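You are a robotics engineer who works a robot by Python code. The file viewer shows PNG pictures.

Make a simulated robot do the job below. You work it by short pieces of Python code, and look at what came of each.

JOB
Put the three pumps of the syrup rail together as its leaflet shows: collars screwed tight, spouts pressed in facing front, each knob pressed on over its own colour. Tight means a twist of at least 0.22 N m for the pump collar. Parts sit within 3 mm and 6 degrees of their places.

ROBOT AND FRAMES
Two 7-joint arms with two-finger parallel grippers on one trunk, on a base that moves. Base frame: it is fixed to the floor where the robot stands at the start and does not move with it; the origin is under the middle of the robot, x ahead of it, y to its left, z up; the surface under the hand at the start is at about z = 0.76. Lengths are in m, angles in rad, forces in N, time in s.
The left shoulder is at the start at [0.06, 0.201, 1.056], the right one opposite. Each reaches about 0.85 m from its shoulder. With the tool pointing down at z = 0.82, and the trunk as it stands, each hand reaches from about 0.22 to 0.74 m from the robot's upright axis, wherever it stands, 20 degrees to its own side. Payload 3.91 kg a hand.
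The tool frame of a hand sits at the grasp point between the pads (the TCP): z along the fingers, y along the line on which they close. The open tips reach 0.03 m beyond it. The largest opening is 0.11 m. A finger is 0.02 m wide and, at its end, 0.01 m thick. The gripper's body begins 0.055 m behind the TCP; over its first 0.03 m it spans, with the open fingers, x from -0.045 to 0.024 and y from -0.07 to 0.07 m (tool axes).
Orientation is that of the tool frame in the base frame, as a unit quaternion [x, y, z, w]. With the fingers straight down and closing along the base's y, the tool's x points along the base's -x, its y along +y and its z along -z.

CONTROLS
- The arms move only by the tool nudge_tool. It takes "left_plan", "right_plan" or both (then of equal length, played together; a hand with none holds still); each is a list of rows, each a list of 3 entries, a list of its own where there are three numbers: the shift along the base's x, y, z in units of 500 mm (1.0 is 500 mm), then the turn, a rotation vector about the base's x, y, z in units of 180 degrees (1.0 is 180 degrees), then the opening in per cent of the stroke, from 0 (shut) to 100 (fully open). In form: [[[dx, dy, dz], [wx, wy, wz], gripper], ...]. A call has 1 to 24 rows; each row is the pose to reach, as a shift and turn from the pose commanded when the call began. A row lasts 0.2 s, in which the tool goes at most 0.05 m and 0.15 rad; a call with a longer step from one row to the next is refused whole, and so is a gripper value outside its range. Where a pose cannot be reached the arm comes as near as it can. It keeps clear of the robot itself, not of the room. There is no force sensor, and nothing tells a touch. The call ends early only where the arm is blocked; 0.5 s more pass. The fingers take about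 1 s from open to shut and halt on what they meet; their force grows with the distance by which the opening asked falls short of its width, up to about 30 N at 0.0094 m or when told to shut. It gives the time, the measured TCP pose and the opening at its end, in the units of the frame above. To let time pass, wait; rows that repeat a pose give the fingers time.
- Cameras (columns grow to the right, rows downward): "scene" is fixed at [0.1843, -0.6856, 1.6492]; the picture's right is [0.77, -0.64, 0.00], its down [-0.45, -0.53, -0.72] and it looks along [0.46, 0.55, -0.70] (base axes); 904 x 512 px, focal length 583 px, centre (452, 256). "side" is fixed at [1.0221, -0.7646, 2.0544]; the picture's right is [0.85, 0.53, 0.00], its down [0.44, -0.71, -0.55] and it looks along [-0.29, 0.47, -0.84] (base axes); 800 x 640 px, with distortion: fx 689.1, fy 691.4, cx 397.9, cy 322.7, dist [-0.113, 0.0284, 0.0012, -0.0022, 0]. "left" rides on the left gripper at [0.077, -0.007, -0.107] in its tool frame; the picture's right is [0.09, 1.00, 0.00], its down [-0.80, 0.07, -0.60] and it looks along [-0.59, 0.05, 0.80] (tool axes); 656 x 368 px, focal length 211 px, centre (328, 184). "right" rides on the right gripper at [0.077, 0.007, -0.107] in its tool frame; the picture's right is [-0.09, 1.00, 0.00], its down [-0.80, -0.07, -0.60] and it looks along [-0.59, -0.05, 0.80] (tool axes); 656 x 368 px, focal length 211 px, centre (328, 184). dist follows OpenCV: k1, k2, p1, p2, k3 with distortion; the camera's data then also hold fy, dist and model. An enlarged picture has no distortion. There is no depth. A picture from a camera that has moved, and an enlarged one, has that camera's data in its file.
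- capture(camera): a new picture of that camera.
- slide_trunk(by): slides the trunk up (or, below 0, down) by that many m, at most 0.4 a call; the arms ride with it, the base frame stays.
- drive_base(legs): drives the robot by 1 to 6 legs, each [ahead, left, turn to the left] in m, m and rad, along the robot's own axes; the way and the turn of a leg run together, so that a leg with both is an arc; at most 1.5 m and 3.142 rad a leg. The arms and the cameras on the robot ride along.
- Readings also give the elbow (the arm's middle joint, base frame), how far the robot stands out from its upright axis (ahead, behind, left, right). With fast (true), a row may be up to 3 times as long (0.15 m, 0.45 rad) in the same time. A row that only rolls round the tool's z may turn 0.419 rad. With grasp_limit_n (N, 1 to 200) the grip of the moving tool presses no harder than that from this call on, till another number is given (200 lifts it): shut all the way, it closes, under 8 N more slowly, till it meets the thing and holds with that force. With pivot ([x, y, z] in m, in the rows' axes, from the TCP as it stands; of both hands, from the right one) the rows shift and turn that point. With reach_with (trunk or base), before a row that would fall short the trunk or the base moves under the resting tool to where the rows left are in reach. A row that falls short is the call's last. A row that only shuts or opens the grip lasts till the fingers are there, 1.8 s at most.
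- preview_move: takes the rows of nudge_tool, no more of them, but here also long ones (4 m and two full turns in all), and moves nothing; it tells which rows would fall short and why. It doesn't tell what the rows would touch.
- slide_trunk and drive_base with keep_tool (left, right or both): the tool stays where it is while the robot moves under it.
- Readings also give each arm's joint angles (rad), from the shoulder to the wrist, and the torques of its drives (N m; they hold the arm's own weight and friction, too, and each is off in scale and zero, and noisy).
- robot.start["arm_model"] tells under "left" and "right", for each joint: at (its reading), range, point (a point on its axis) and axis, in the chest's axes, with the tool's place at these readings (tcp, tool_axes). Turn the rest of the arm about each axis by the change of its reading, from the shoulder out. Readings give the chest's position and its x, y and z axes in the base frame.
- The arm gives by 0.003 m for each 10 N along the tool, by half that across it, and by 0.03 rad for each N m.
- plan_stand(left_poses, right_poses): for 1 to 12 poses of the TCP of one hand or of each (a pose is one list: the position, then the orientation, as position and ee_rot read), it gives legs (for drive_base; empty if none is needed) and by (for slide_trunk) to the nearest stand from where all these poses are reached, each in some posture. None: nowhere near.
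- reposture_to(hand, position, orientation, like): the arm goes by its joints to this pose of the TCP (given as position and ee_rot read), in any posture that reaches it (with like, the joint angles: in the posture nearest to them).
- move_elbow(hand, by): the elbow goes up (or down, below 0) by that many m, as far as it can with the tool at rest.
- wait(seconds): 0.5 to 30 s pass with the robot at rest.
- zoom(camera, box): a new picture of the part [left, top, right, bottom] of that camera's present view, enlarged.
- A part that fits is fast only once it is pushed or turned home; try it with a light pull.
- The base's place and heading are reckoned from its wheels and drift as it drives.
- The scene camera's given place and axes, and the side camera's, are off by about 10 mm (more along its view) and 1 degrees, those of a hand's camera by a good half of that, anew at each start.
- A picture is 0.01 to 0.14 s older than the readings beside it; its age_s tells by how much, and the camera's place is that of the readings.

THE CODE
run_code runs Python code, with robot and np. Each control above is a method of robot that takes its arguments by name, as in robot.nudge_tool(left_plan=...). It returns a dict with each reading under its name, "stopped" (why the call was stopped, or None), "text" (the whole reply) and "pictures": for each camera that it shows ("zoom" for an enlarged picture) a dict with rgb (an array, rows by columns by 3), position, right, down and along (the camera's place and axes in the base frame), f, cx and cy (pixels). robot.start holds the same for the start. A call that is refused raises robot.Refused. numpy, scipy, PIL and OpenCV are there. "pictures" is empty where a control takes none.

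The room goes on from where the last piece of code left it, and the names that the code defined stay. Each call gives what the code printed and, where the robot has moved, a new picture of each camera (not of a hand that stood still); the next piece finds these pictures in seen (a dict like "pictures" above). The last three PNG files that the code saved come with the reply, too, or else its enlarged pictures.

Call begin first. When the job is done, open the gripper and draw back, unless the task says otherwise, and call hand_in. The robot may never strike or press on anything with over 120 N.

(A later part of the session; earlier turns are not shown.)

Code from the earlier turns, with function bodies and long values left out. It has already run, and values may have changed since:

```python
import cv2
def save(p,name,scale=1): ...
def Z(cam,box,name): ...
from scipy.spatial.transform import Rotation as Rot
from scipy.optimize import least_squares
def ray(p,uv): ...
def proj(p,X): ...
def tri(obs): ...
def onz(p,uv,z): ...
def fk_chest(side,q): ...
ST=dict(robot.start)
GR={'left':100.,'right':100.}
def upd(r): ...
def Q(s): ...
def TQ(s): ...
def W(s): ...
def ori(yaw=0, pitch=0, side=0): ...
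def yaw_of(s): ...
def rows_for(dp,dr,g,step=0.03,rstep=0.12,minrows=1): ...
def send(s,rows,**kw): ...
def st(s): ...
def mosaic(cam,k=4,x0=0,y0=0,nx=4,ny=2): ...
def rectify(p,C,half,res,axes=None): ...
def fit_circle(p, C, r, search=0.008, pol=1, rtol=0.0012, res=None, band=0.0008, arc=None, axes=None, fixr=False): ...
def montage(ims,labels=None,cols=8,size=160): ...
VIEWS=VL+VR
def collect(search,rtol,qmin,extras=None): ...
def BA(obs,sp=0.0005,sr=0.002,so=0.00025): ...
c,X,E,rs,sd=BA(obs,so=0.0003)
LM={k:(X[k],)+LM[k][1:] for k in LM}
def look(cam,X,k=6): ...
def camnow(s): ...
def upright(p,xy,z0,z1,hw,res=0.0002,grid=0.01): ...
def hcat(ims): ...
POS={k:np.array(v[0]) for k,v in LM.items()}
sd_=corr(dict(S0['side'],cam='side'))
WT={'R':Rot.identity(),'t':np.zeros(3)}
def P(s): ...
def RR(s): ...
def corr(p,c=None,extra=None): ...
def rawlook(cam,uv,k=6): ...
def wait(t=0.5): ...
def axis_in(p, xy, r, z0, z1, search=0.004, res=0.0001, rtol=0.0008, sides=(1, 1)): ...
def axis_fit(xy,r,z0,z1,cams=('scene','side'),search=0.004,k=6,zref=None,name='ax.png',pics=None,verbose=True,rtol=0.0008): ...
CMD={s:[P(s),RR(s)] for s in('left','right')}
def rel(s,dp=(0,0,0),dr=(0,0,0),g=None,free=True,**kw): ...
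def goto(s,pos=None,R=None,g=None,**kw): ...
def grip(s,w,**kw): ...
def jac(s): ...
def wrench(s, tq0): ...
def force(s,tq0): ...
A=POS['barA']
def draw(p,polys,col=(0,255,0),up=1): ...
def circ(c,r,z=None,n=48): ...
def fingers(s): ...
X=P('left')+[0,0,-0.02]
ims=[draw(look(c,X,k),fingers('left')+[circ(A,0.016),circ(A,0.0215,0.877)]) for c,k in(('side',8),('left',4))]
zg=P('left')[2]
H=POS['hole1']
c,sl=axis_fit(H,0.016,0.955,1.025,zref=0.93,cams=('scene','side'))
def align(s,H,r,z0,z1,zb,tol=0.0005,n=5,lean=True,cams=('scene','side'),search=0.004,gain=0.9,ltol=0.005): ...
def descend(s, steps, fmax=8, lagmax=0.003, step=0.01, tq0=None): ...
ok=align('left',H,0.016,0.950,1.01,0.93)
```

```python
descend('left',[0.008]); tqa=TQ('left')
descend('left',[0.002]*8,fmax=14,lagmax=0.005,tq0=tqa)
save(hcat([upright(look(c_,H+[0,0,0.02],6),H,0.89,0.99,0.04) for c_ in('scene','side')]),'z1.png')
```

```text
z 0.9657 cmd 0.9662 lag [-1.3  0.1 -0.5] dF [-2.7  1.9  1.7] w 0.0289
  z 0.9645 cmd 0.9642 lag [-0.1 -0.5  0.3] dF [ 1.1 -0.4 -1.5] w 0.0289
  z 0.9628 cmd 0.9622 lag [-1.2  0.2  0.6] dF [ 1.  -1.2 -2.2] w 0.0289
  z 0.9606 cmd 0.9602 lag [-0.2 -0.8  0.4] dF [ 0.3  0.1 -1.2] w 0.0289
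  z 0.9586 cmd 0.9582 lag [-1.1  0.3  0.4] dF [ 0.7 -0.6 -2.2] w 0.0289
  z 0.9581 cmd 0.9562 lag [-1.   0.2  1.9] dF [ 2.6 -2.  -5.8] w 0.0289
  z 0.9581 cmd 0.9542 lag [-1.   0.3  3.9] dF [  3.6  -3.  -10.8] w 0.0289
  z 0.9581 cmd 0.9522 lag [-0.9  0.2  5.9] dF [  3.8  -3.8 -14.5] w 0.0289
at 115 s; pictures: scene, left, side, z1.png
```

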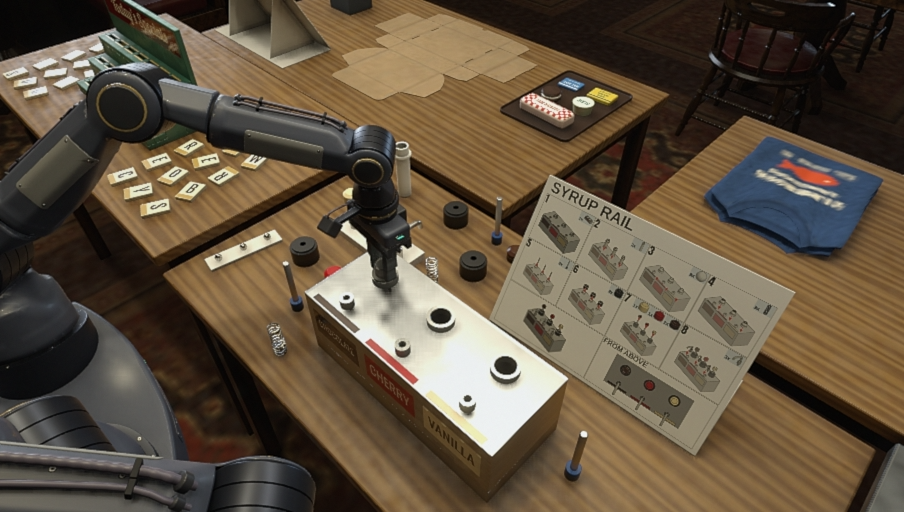

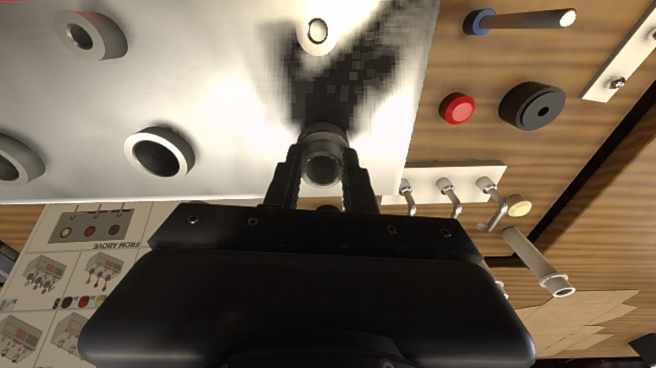

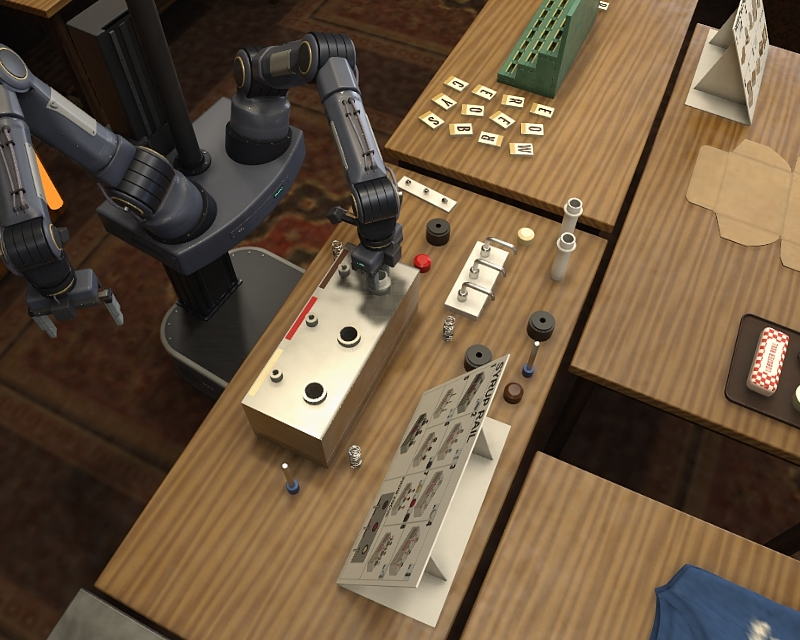

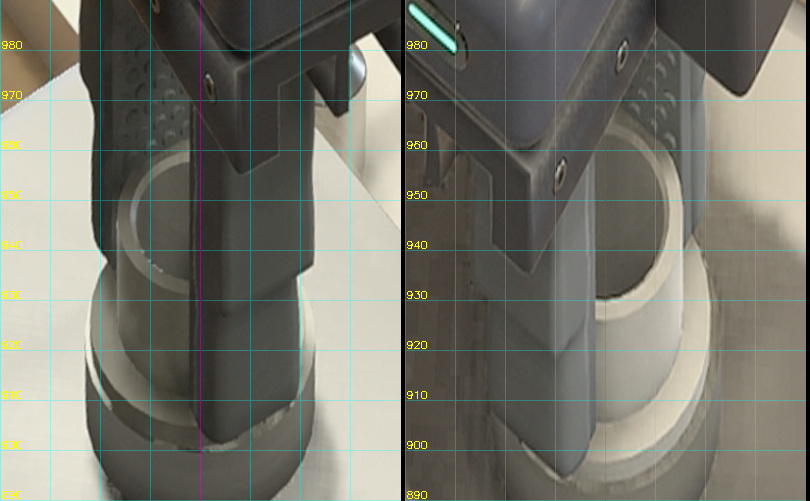

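```python
descend('left',[-0.006,-0.0015,-0.0015],fmax=14,lagmax=0.02,tq0=tqa)
```

```text
z 0.9581 cmd 0.9582 lag [-0.7 -0.2 -0.1] dF [-0.5  0.1 -0.5] w 0.0289
  z 0.9606 cmd 0.9597 lag [ 0.4 -0.4  0.9] dF [ 2.6 -2.1 -1.9] w 0.0289
  z 0.9610 cmd 0.9612 lag [-0.3  0.4 -0.2] dF [ 2.6 -2.2 -1.9] w 0.0289
at 117 s; pictures: scene, left, side
```

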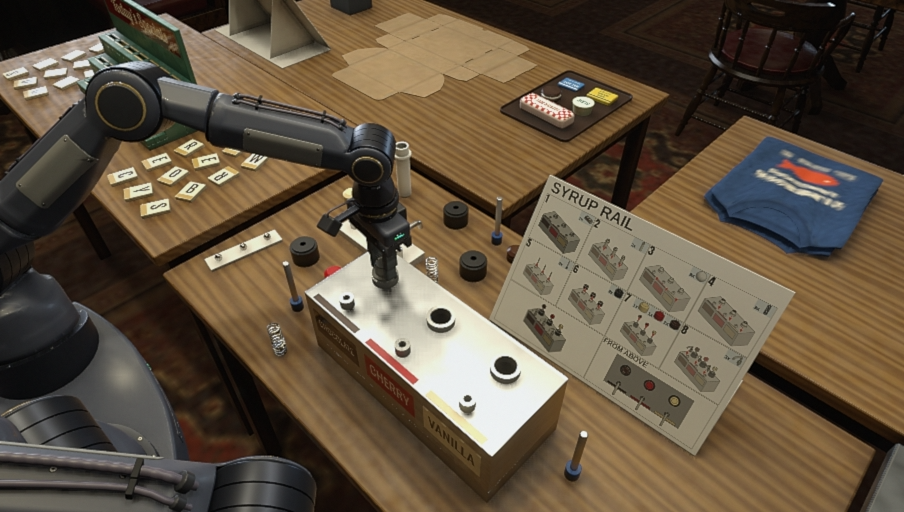

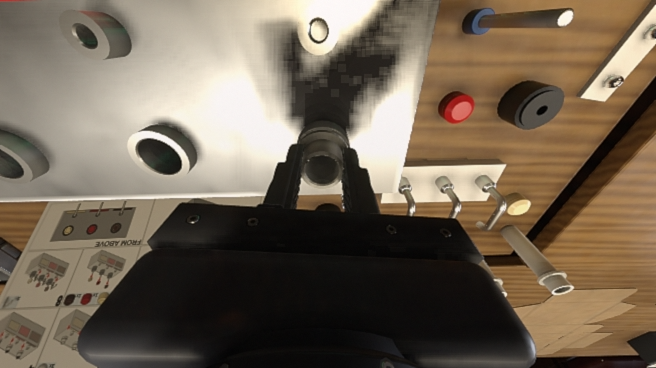

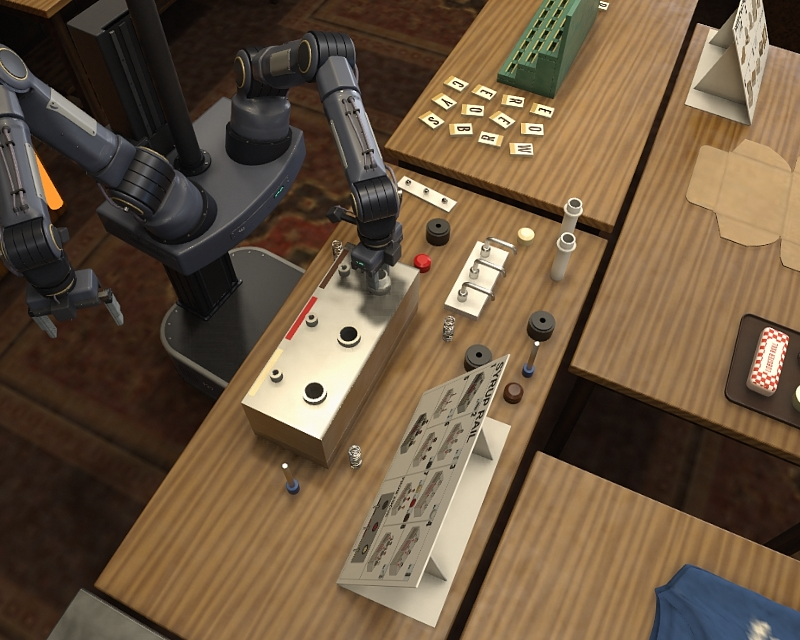

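```python
descend('left',[0.003,0.0015],fmax=14,lagmax=0.02,tq0=tqa)
rel('left',[0,0,0.001],free=False)
grip('left',0.06)
rel('left',[0,0,0.06]); goto('left',[0.50,0.15,1.08],ori(0))
def circ3(C,r,pol=1,cams=('scene','side'),search=0.004,rtol=0.0004,k=6,name=None,**kw):
    ps=[look(c,C,k if c in('scene','side') else 4) for c in cams]; fs=[fit_circle(p,C,r,pol=pol,search=search,rtol=rtol,**kw) for p in ps]
    ob=[(p,f['uv']) for p,f in zip(ps,fs) if f]
    X,e=tri(ob)
    print('  circle',X,'res',e,'r',[round(f['r']*1e3,2) for f in fs if f],'q',[round(f['q'],2) for f in fs if f])
    if name: save(montage([f['vis'] for f in fs if f],size=300),name)
    return X
M1=circ3([H[0],H[1],0.9465],0.0125,name='z1.png'); print(H)
```

```text
z 0.9587 cmd 0.9582 lag [-1.6  0.2  0.5] dF [-0.1 -0.4 -1.4] w 0.0289
  z 0.9585 cmd 0.9567 lag [-1.5  0.1  1.8] dF [ 3.5 -2.9 -6.9] w 0.0289
  circle [ 0.5563 -0.0856  0.9465] res [0.0, 0.0] r [np.float64(12.22), np.float64(12.31)] q [np.float64(0.99), np.float64(1.0)]
[ 0.5567 -0.0851  0.9228]
at 122 s; pictures: scene, left, side, z1.png
```

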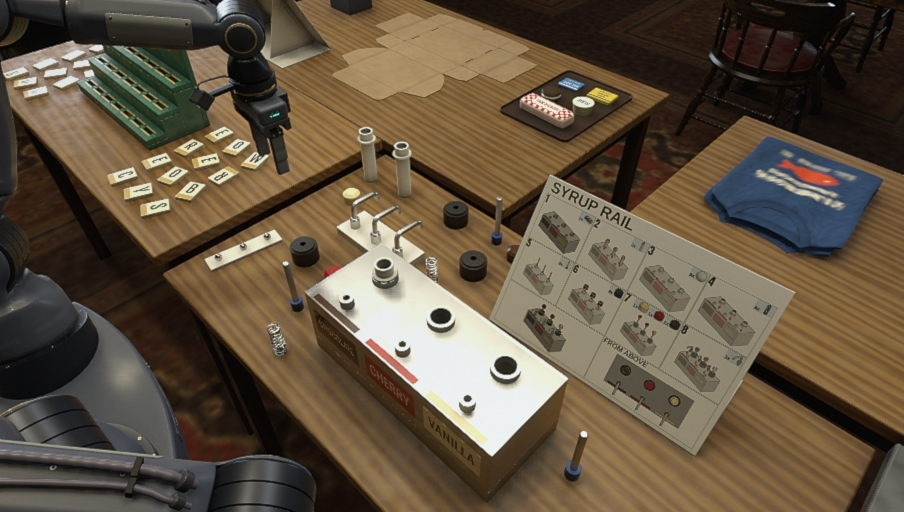

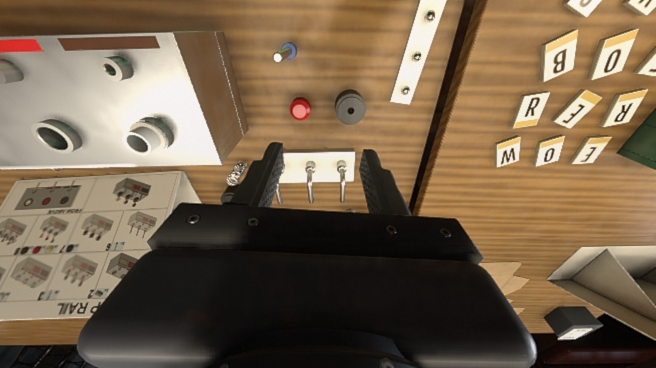

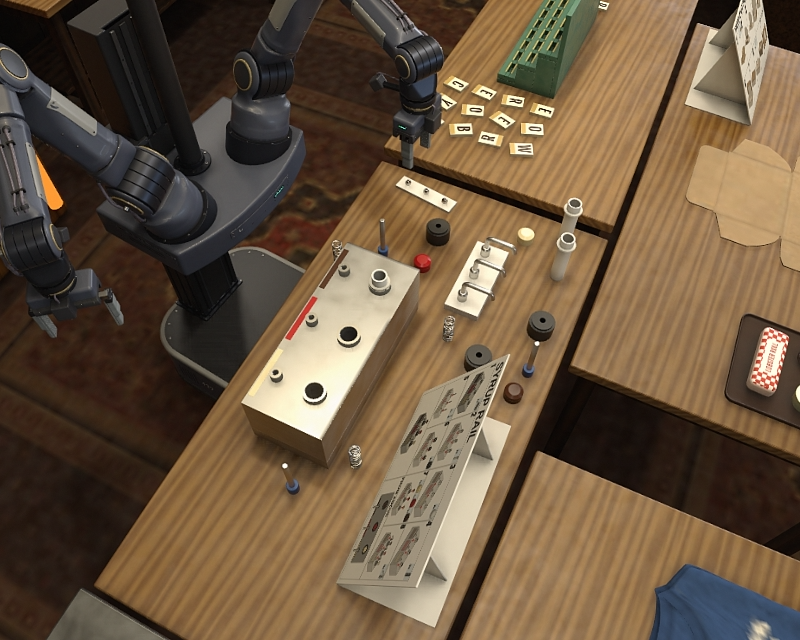

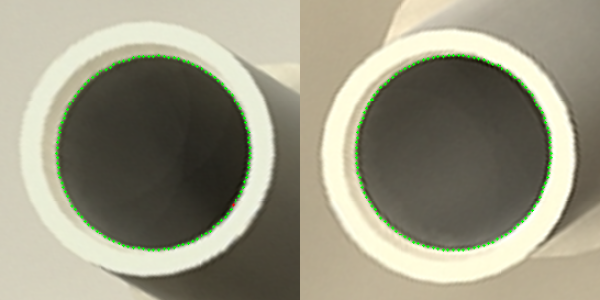

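```python
VC=[corr(p,extra=E[i]) for i,p in enumerate(VIEWS)]
def sphere_fit(ps,C,r,search=0.006,rtol=0.0008):
    ob=[];ims=[];rs_=[]
    for p in ps:
        d=np.array(C)-p['position']; d/=np.linalg.norm(d); e1=np.cross(d,[0,0,1.]) if abs(d[2])<0.999 else np.array([1.,0,0]); e1/=np.linalg.norm(e1); e2=np.cross(d,e1)
        f=fit_circle(p,C,r,search=search,pol=1,rtol=rtol,axes=(e1,e2))
        if f and f['q']>0.4: ob.append((p,f['uv'])); ims.append(f['vis']); rs_.append(f['r'])
    X,e=tri(ob)
    return X,e,ims,rs_
ims=[]
for k,uv in(('ballA',(408,184)),('ballB',(426,191.5)),('ballC',(444,200.5))):
    C=onz(sd_,uv,0.771)
    ps=[look('scene',C,8),look('side',C,8)]+[VC[i] for i in(0,2,3,9,12)]
    X,e,im,rs_=sphere_fit(ps,C,0.0065); X,e,im,rs_=sphere_fit(ps,X,0.0065,0.002); print(k,C,X,e,np.round(np.array(rs_)*1e3,2)); ims+=im; POS[k]=X
save(montage(ims),'z1.png')
ims=[]
for k in('sprA','sprB','sprC'):
    X=POS[k].copy(); X[2]=0.8
    ims+=[upright(look(c_,X,8),X,0.74,0.85,0.02) for c_ in('scene','side')]
save(hcat(ims),'z2.png')
for k in('spoutA','spoutB','spoutC'):
    c,sl=axis_fit(POS[k],0.011,0.786,0.802,search=0.004,k=8); POS[k]=np.r_[c,0.805]
c,sl=axis_fit([0.720,0.316],0.020,0.763,0.777,search=0.004,k=8,name='z3.png'); POS['yel']=np.r_[c,0.786]
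```

```text
ballA [0.3882 0.3052 0.771 ] [0.3867 0.3074 0.7757] [0.0002, 0.0008, 0.0003, 0.0004, 0.0001, 0.0004] [6.19 5.92 6.53 6.3  6.49 6.77]
ballB [0.4404 0.3069 0.771 ] [0.442  0.3051 0.775 ] [0.0003, 0.0002, 0.0006, 0.0005, 0.0004, 0.0002, 0.0003] [6.18 6.67 6.47 6.38 6.43 6.28 6.59]
ballC [0.4942 0.3043 0.771 ] [0.4971 0.3023 0.7752] [0.0001, 0.0001, 0.0002, 0.0005, 0.0002, 0.0001, 0.0003] [6.24 6.59 6.49 6.26 6.49 6.47 6.52]
 axis [0.6627 0.2009] lean [0.0285 0.0111] [('scene', np.float64(10.93), np.float64(1.0)), ('side', np.float64(11.02), np.float64(0.95))] res [ 0. -0.]
 axis [0.6704 0.1313] lean [ 0.02   -0.0132] [('scene', np.float64(10.95), np.float64(1.0)), ('side', np.float64(10.92), np.float64(0.78))] res [0. 0.]
 axis [0.6782 0.0606] lean [0.0274 0.025 ] [('scene', np.float64(10.44), np.float64(0.61)), ('side', np.float64(11.0), np.float64(0.76))] res [0. 0.]
 axis [0.7194 0.3076] lean [-0. -0.] [('scene', np.float64(20.19), np.float64(0.81)), ('side', np.float64(20.0), np.float64(0.72))] res [-0. -0.]
at 122 s; pictures: z2.png, ax.png, z3.png
```

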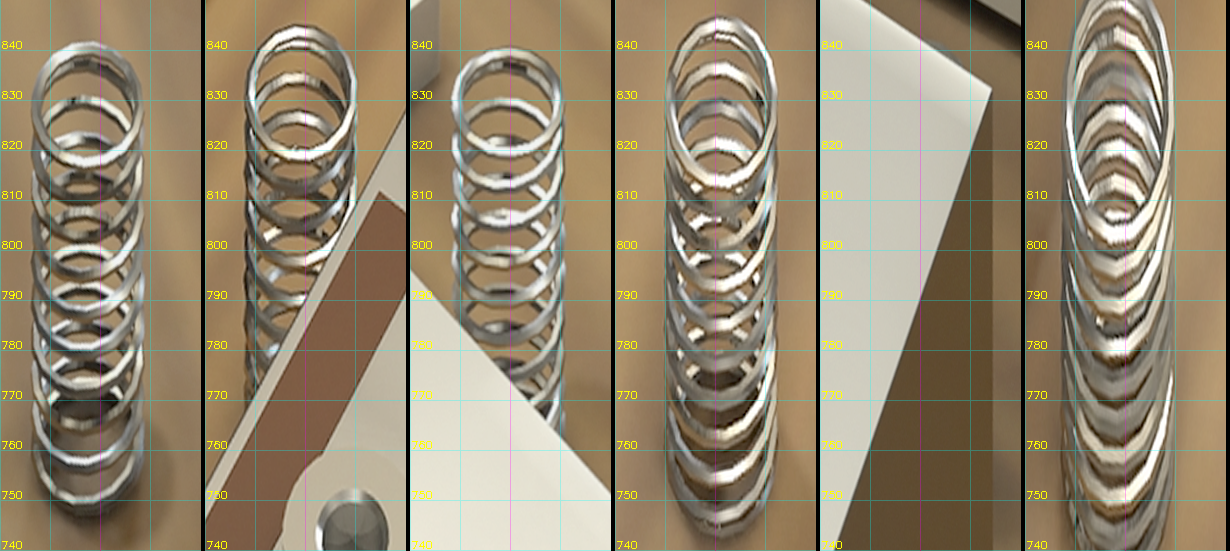

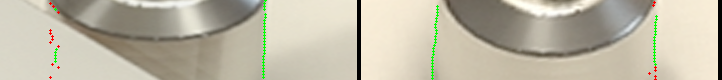

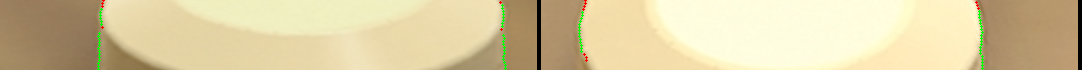

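```python
LMK={k:(POS[k].copy(),LM[k][1],LM[k][2]) for k in('hole2','hole3','sock1','sock2','sock3','colA','colB','colC','red','plA','barB','barC')}
LMK['mouth1']=(M1.copy(),0.0123,1)
LOC=[]
def resync():
    for s in CMD: CMD[s]=[P(s),RR(s)]
def locate(s,search=0.008,keep=False,names=None,apply=True):
    # observe the landmarks by the hand camera; fit the world<-odometry shift and heading over all views since the last drive
    global LOC
    if not keep: LOC=[]
    base=camnow(s); ob=[]
    for k,(C,r,pol) in LMK.items():
        if names and k not in names: continue
        uv=proj(base,C); d=C-base['position']
        if not(10<uv[0]<646 and 8<uv[1]<195) or d@base['along']<0 or -d[2]/np.linalg.norm(d)<0.6: continue
        raw=rawlook(s,uv,4); f=fit_circle(corr(raw),C,r,pol=pol,search=search,rtol=0.0004)
        if f and f['q']>0.55 and abs(f['r']-r)<0.001: ob.append((k,raw,f['uv'],f['mmpp'],C.copy()))
    LOC.append(ob)
    ctr=np.array([0.56,-0.1,0.9])
    def T_of(x):
        Rz=Rot.from_rotvec([0,0,x[2]]); return {'R':Rz*WT['R'],'t':Rz.apply(WT['t']-ctr)+ctr+[x[0],x[1],0]}
    def res(x,raw_=False):
        T=T_of(x); out=[]
        for i,ob in enumerate(LOC):
            ex=x[3+6*i:9+6*i]
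            for k,raw,uv,mm,C in ob:
                rw=dict(raw,WT=T,tcp=raw['WT']['R'].inv().apply(raw['tcp']-raw['WT']['t']))
                out.append((proj(corr(rw,extra=ex),C)-uv)*mm)
        out=np.array(out)
        if raw_: return out
        return np.r_[out.ravel()/0.0002,x[3:]/np.tile([.0004]*3+[.0012]*3,len(LOC)),x[:3]/0.05]
    o=least_squares(res,np.zeros(3+6*len(LOC)),loss='soft_l1',x_scale=1e-3)
    print('locate',[k for k,*_ in ob],'shift mm',np.round(o.x[:2]*1e3,2),'turn mrad %.2f'%(o.x[2]*1e3),'res',np.round(np.linalg.norm(res(o.x,True),axis=1)*1e3,2)[-len(ob):],'view',np.round(o.x[-6:]*1e3,1))
    if apply:
        T=T_of(o.x); D=T['R']*WT['R'].inv()
        for s_ in CMD: CMD[s_]=[D.apply(CMD[s_][0]-WT['t'])+T['t'],D*CMD[s_][1]]
        WT.update(T)
def drive_to(x,y,yaw):
    bx,by,h=ST['robot x, y, heading']; b=WT['R'].inv().apply(np.array([x,y,0])-WT['t'])
    d=Rot.from_rotvec([0,0,-h]).apply([b[0]-bx,b[1]-by,0]); dh=np.radians(yaw)-WT['R'].as_rotvec()[2]-h
    legs=[[float(d[0]),float(d[1]),0.0]]+([[0.,0.,float(dh)]] if abs(dh)>0.01 else [])
    r=upd(robot.drive_base(legs=legs)); resync(); print('base',ST['robot x, y, heading'],'chest',ST['chest position'],ST['stands out'])
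def trunk(by):
    upd(robot.slide_trunk(by=by)); resync(); print('chest',ST['chest position'])
goto('left',[0.40,0.13,1.05],ori(0))
trunk(0.04)
drive_to(0.15,-0.05,-10); st('left')
locate('left'); locate('left',0.003)
goto('left',[0.62,0.15,1.05],ori(-60)); locate('left',0.003,keep=True)
goto('left',[0.72,0.2,1.03],ori(0)); locate('left',0.003,keep=True)
```

```text
chest [0.0013, -0.0015, 1.0948]
base [0.1488, -0.0487, -0.177] chest [0.1495, -0.0525, 1.0947] [0.45, 0.287, 0.354, 0.559]
left p [0.5641 0.0052 1.0897] yaw -10.3 z-axis [ 0.002  -0.0002 -1.    ] w 0.06 
  q [-0.312  0.288  0.082  1.82  -0.375  1.197  0.56 ] tq [-3.1  -8.69  1.84 -6.05  0.07 -0.04 -0.08] t 126.8
locate ['hole2', 'sock1', 'sock2', 'colA', 'colC', 'red', 'mouth1'] shift mm [0.42 1.72] turn mrad 1.89 res [1.   0.13 0.2  0.05 0.13 0.04 0.12] view [ 0.   0.  -0.1  0.   0.1  0. ]
locate ['hole2', 'sock1', 'sock2', 'colA', 'colC', 'red', 'mouth1'] shift mm [-0.    0.01] turn mrad 0.00 res [1.   0.12 0.2  0.04 0.13 0.06 0.12] view [-0.   0.  -0.1 -0.   0.1 -0. ]
locate ['colA', 'colB', 'red', 'plA', 'barB', 'barC'] shift mm [-0.48  0.03] turn mrad 0.02 res [0.13 0.05 0.21 0.12 0.03 0.03] view [-0.4  0.  -0.1  0.1  0.2 -0.5]
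locate ['colC', 'barB', 'barC'] shift mm [0.02 0.11] turn mrad 0.04 res [0.07 0.05 0.03] view [ 0.   0.2 -0.9  1.7  0.3 -0.1]
at 132 s; pictures: scene, right, left, side, 467_zoom.png, 468_zoom.png, 469_zoom.png
```

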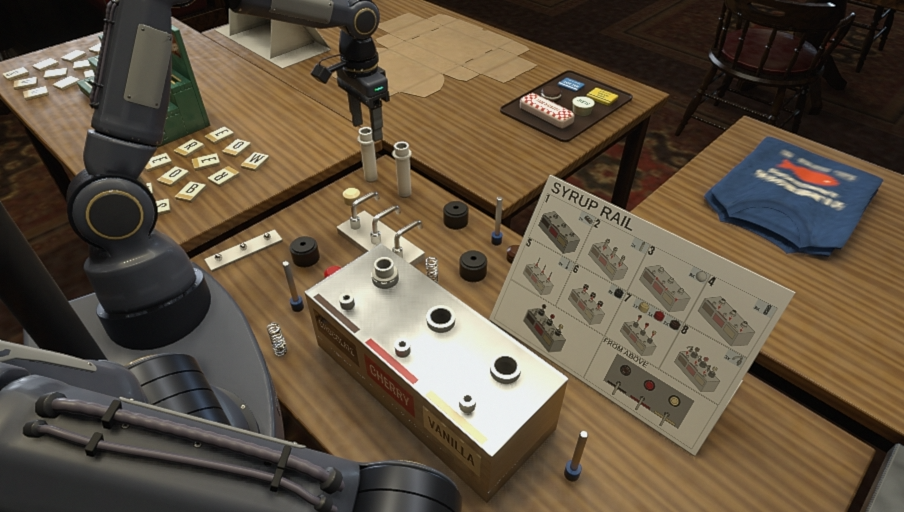

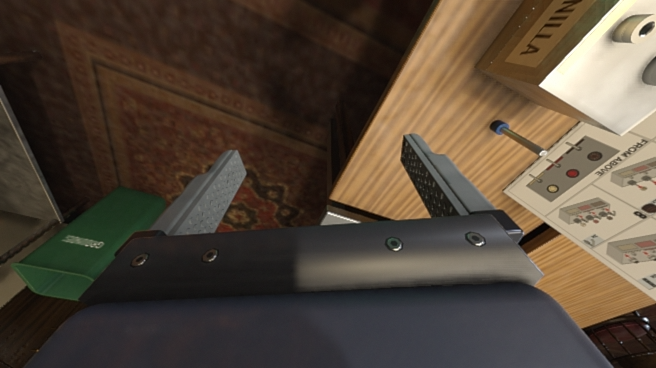

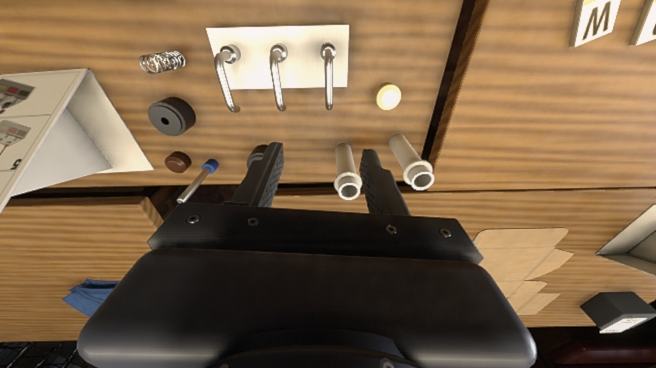

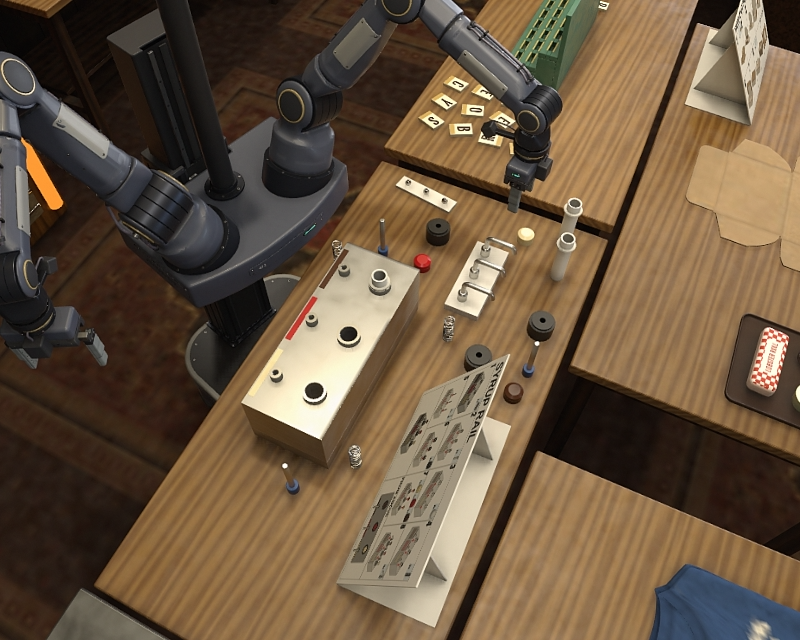

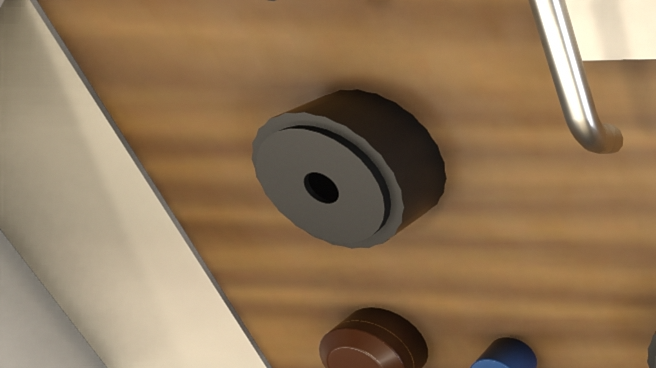

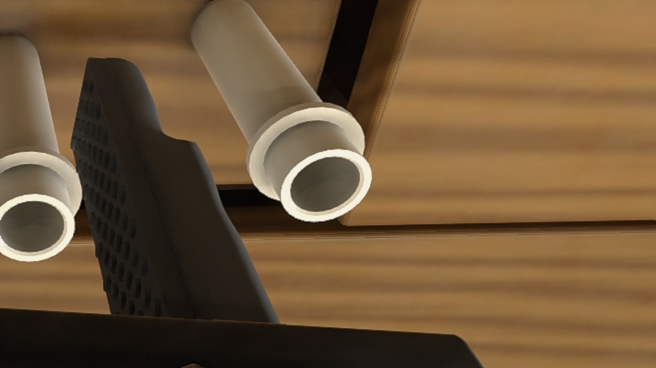

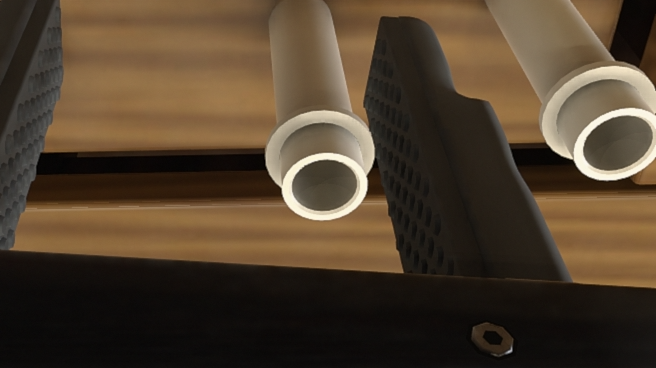

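```python
def preview(s,poses):
    rows=[]
    for pos,R in poses:
        dp=WT['R'].inv().apply(np.array(pos)-CMD[s][0]); dr=WT['R'].inv().apply((R*CMD[s][1].inv()).as_rotvec())
        rows.append([list(dp/0.5),list(dr/np.pi),GR[s]])
    t=robot.preview_move(**{s+'_plan':rows})['text']; print(t); return t.startswith('every row is in reach')
def at(k,z): return np.array([POS[k][0],POS[k][1],z])
def settle(s,pos,n=2,tol=0.0009):
    for i in range(n):
        e=np.array(pos)-P(s)
        if np.linalg.norm(e)<tol: break
        rel(s,0.7*e,free=False)
o=ori(0)
ok=preview('left',[(at('barC',0.97),o),(at('barC',0.908),o),(at('barC',1.02),o),([0.72,0.15,1.11],o),([0.62,-0.2,1.11],ori(-20)),(at('hole3',1.095),ori(-20)),(at('hole3',0.95),ori(-20))])
if ok:
    goto('left',at('barC',0.97),o,g=60); goto('left',at('barC',0.93)); goto('left',at('barC',0.909),step=0.01); settle('left',at('barC',0.909)); st('left')
    save(draw(look('left',P('left')+[0,0,-0.02],3),fingers('left')+[circ(POS['barC'],0.016)]),'z1.png')
```

```text
every row is in reach
left p [0.832  0.2467 0.9096] yaw 0.3 z-axis [-0.002  0.002 -1.   ] w 0.0657 
  q [ 0.278  1.038 -0.14   0.798 -0.229  1.199 -0.089] tq [ -6.53 -20.12   0.61  -6.31   0.01  -0.04  -0.02] t 135.9
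at 136 s; pictures: scene, left, side, z1.png
```

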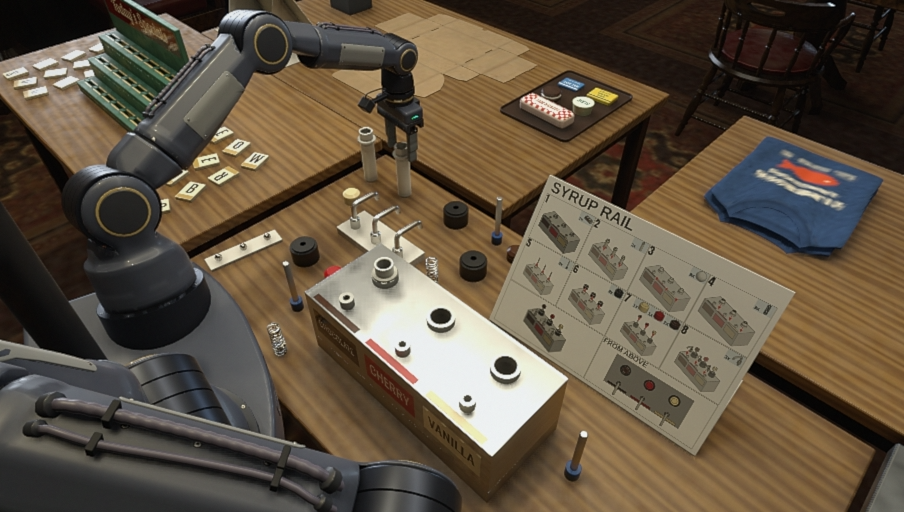

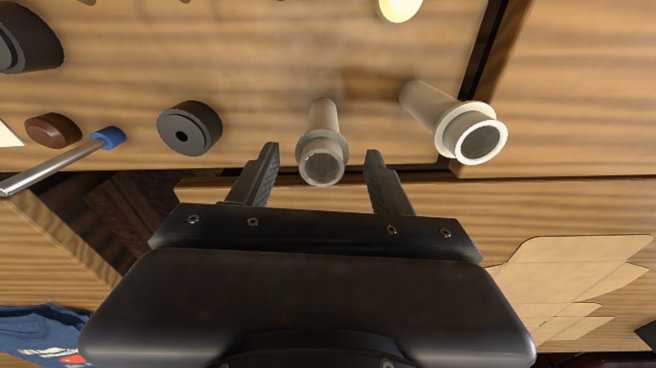

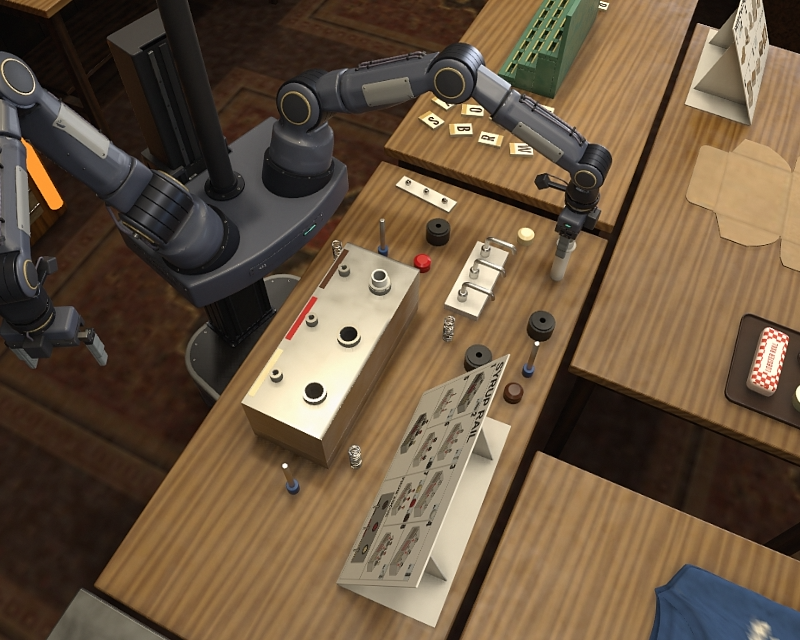

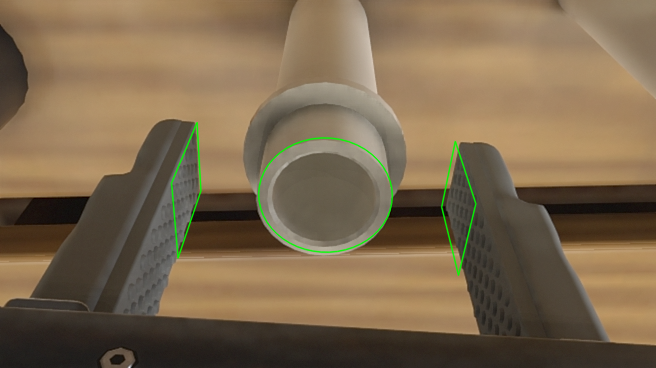

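```python
grip('left',0.036); grip('left',0.0); zg=P('left')[2]; print(W('left'),zg)
rel('left',[0,0,0.02],step=0.01); goto('left',at('barC',1.02)); goto('left',[0.72,0.15,1.11],o); goto('left',[0.62,-0.2,1.11],ori(-20))
H=POS['hole3']; goto('left',at('hole3',1.095)); goto('left',at('hole3',zg+0.9225-0.758+0.007),step=0.01); st('left')
ok=align('left',H,0.016,0.950,1.00,0.93); print(ok)
```

```text
0.039 0.9091000000000004
left p [ 0.5861 -0.3535  1.0808] yaw -20.0 z-axis [-0.002   0.0003 -1.    ] w 0.0001 
  q [-0.815  1.26   0.049  0.527 -0.278  1.62   0.686] tq [ -5.02 -20.32   0.5   -6.88   0.05  -0.04   0.01] t 147.6
 axis [ 0.5852 -0.363 ] lean [0.0094 0.0865] [('scene', np.float64(16.58), np.float64(0.47)), ('side', np.float64(16.02), np.float64(0.45))] res [0. 0.]
   off mm [-0.3 -8.8]
 axis [ 0.588  -0.3608] lean [-0.0073  0.082 ] [('scene', np.float64(15.39), np.float64(0.4)), ('side', np.float64(16.15), np.float64(0.4))] res [0. 0.]
   off mm [ 2.46 -6.64]
 axis [ 0.5859 -0.3582] lean [0.0451 0.0227] [('scene', np.float64(16.23), np.float64(0.41)), ('side', np.float64(16.37), np.float64(0.39))] res [0. 0.]
   off mm [ 0.42 -3.98]
 axis [ 0.5866 -0.3588] lean [-0.0036  0.0667] [('scene', np.float64(15.25), np.float64(0.42)), ('side', np.float64(16.37), np.float64(0.38))] res [-0. -0.]
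   off mm [ 1.12 -4.6 ]
 axis [ 0.5874 -0.3594] lean [0.0089 0.0547] [('scene', np.float64(15.45), np.float64(0.34)), ('side', np.float64(16.35), np.float64(0.42))] res [ 0. -0.]
   off mm [ 1.89 -5.24]
False
at 150 s; pictures: scene, left, side, ax.png
```

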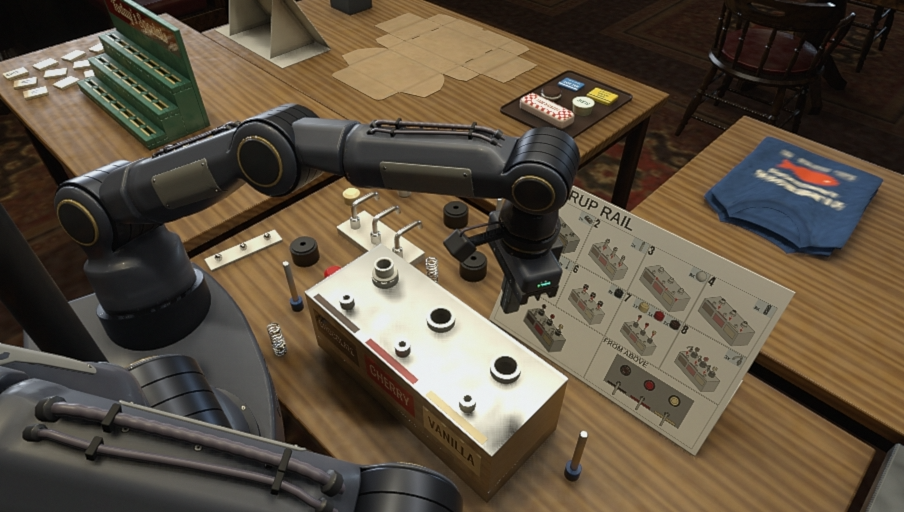

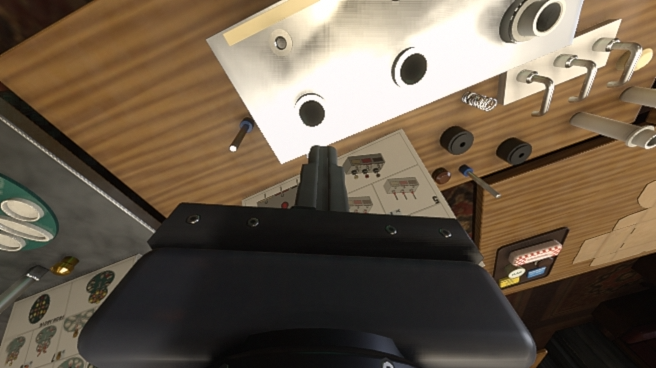

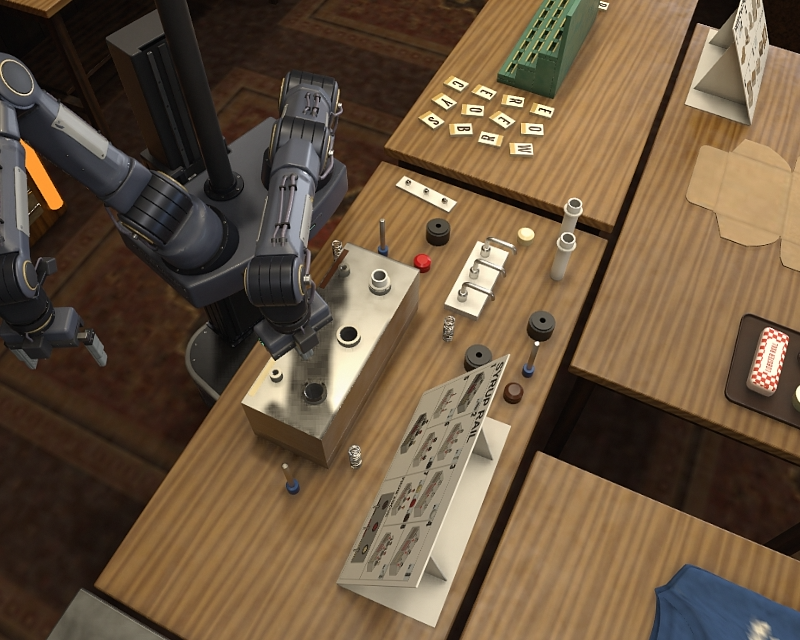

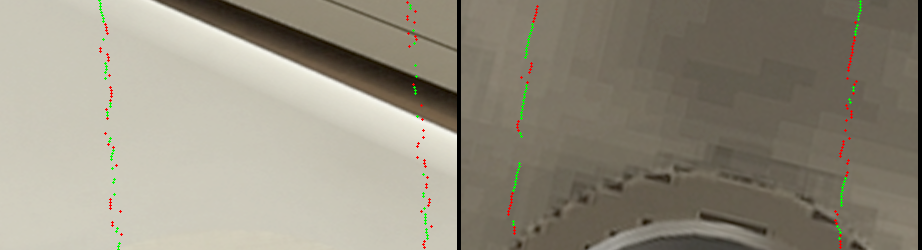

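```python
_axis_fit0=axis_fit
def axis_fit(xy,r,z0,z1,cams=('scene','side'),search=0.004,k=6,zref=None,name='ax.png',pics=None,verbose=True,rtol=0.0008,qmin=0.55):
    zref=z0 if zref is None else zref
    X=np.array([xy[0],xy[1],(z0+z1)/2]); fs=[]
    for i,c in enumerate(cams):
        p=look(c,X,k if c in('scene','side') else 2.5) if pics is None else pics[i]
        f=axis_in(p,xy,r,z0,z1,search,rtol=rtol)
        if f: f['cam']=c; fs.append(f)
    A=np.array([f['e'] for f in fs]); b=np.array([f['u']+f['sl']*(zref-f['zc']) for f in fs])
    c=np.linalg.lstsq(A,b,rcond=None)[0]; sl=np.linalg.lstsq(A,np.array([f['sl'] for f in fs]),rcond=None)[0]
    if verbose: print(' axis',c,'lean',sl,' '.join('%s r%.2f q%.2f'%(f['cam'],f['r']*1e3,f['q']) for f in fs),('res %s'%np.round((A@c-b)*1e3,2) if len(fs)>2 else ''))
    if name: save(hcat([f['vis'] for f in fs]),name)
    assert len(fs)>=2 and min(f['q'] for f in fs)>=qmin,'poor outline fit'
    return c,sl
def close_on(s,d,pre=0.006,tol=0.002,give=0.003,**kw):
    grip(s,d+pre); grip(s,0.0,**kw); print('grip width',W(s),'at',P(s))
    assert abs(W(s)-(d-give))<tol,'unexpected grip width'
def holding(s,d,give=0.003,tol=0.002): assert abs(W(s)-(d-give))<tol,'lost it: %s'%W(s)
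goto('left',[0.62,-0.2,1.11],ori(-20),g=60); goto('left',[0.72,0.15,1.08],o)
c,sl=axis_fit(POS['barC'],0.016,0.775,0.845,zref=0.89); POS['barC'][:2]=c; LMK.pop('barC')
goto('left',at('barC',0.97),o); goto('left',at('barC',0.93)); goto('left',at('barC',0.912),step=0.01); settle('left',at('barC',0.912)); st('left')
close_on('left',0.032); zg=P('left')[2]
rel('left',[0,0,0.02],step=0.01); holding('left',0.032)
```

```text
resync [-0.0001  0.0049 -0.0018] [-0.0513 -0.0032 -0.001 ]
 axis [0.8306 0.2479] lean [-0.      0.0002] scene r16.08 q0.95 side r16.10 q1.00 
left p [0.8311 0.2483 0.9132] yaw 0.1 z-axis [ 0.    -0.006 -1.   ] w 0.0661 
  q [ 0.278  1.026 -0.145  0.806 -0.215  1.199 -0.101] tq [ -6.84 -19.71   0.41  -6.33  -0.01   0.     0.  ] t 159.8
grip width 0.0292 at [0.8299 0.2481 0.913 ]
at 162 s; pictures: scene, left, side, ax.png
```

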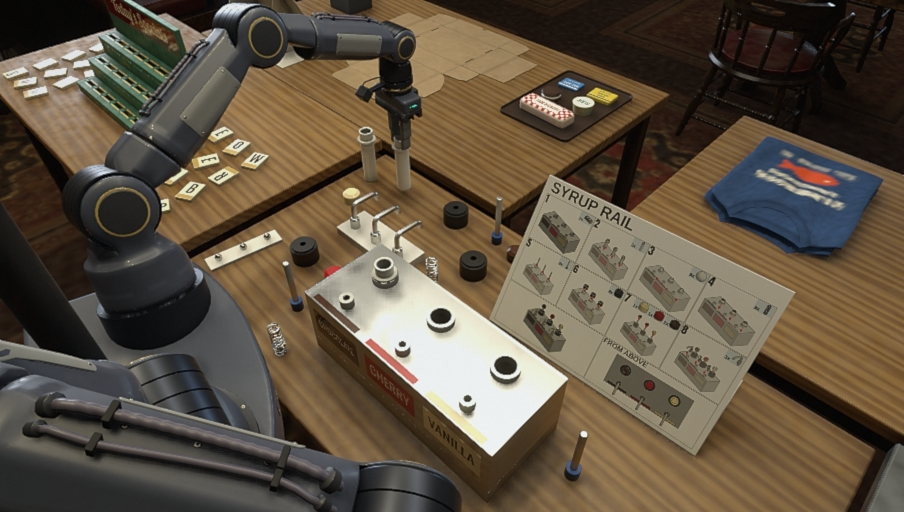

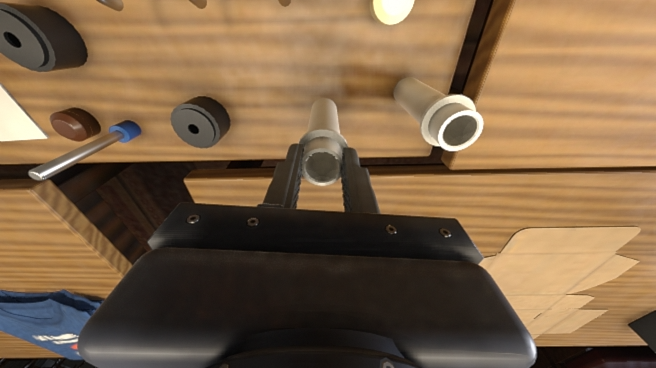

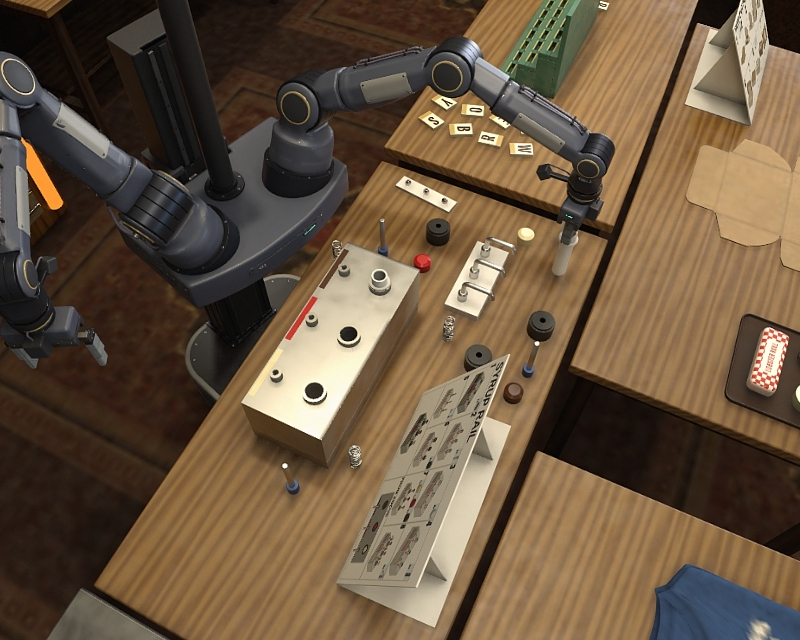

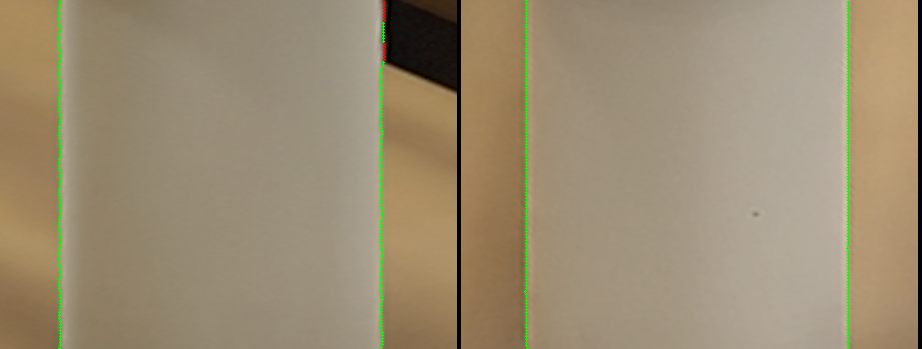

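```python
goto('left',at('barC',1.02)); goto('left',[0.72,0.15,1.11],o); goto('left',[0.62,-0.2,1.11],ori(-20)); holding('left',0.032)
H=POS['hole3']; goto('left',at('hole3',1.095)); goto('left',at('hole3',zg+0.9225-0.758+0.006),step=0.01); st('left')
ok=align('left',H,0.016,0.950,1.00,0.93); print(ok)
if ok: print(descend('left',[0.005,0.004,0.004,0.005,0.01,0.02,0.02,0.02,0.02]))
```

```text
left p [ 0.5849 -0.3537  1.084 ] yaw -19.9 z-axis [ 0.0027  0.0036 -1.    ] w 0.0292 
  q [-0.815  1.258  0.066  0.524 -0.297  1.627  0.695] tq [ -4.56 -19.78   0.59  -7.32   0.    -0.04  -0.07] t 171.4
 axis [ 0.5865 -0.3549] lean [-0.0037 -0.001 ] scene r15.96 q0.84 side r16.05 q0.97 
   off mm [ 0.98 -0.7 ]
 axis [ 0.586  -0.3549] lean [-0.0034 -0.0025] scene r15.97 q0.87 side r16.05 q0.97 
   off mm [ 0.5  -0.74]
 axis [ 0.5857 -0.3543] lean [-0.0043 -0.0016] scene r15.96 q0.85 side r16.03 q0.95 
   off mm [ 0.21 -0.08]
True
  z 1.0792 cmd 1.0786 lag [1.6 0.3 0.6] dF [ 1.6 -1.  -0.5] w 0.0291
  z 1.0749 cmd 1.0746 lag [ 1.1 -0.9  0.3] dF [ 3.4 -3.7 -1.3] w 0.0291
  z 1.0705 cmd 1.0706 lag [-0.4 -1.1 -0.1] dF [ 1.6 -0.9 -1. ] w 0.0291
  z 1.0671 cmd 1.0656 lag [-0.  -0.4  1.5] dF [ 1.8 -1.4 -0.5] w 0.0291
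  z 1.0561 cmd 1.0556 lag [ 0.1 -2.3  0.5] dF [ 3.4 -3.4 -2.2] w 0.0291
  z 1.0372 cmd 1.0356 lag [-0.2 -1.8  1.6] dF [-3.3  3.9  2.6] w 0.0291
  z 1.0166 cmd 1.0156 lag [0.4 0.1 1. ] dF [-0.2 -0.6 -0.2] w 0.0291
  z 0.9961 cmd 0.9956 lag [ 1.1 -0.5  0.5] dF [0.  0.7 0.2] w 0.0291
  z 0.9747 cmd 0.9756 lag [ 1.6 -0.1 -0.9] dF [ 1.3 -1.4 -0.7] w 0.0291
True
at 180 s; pictures: scene, left, side, ax.png
```

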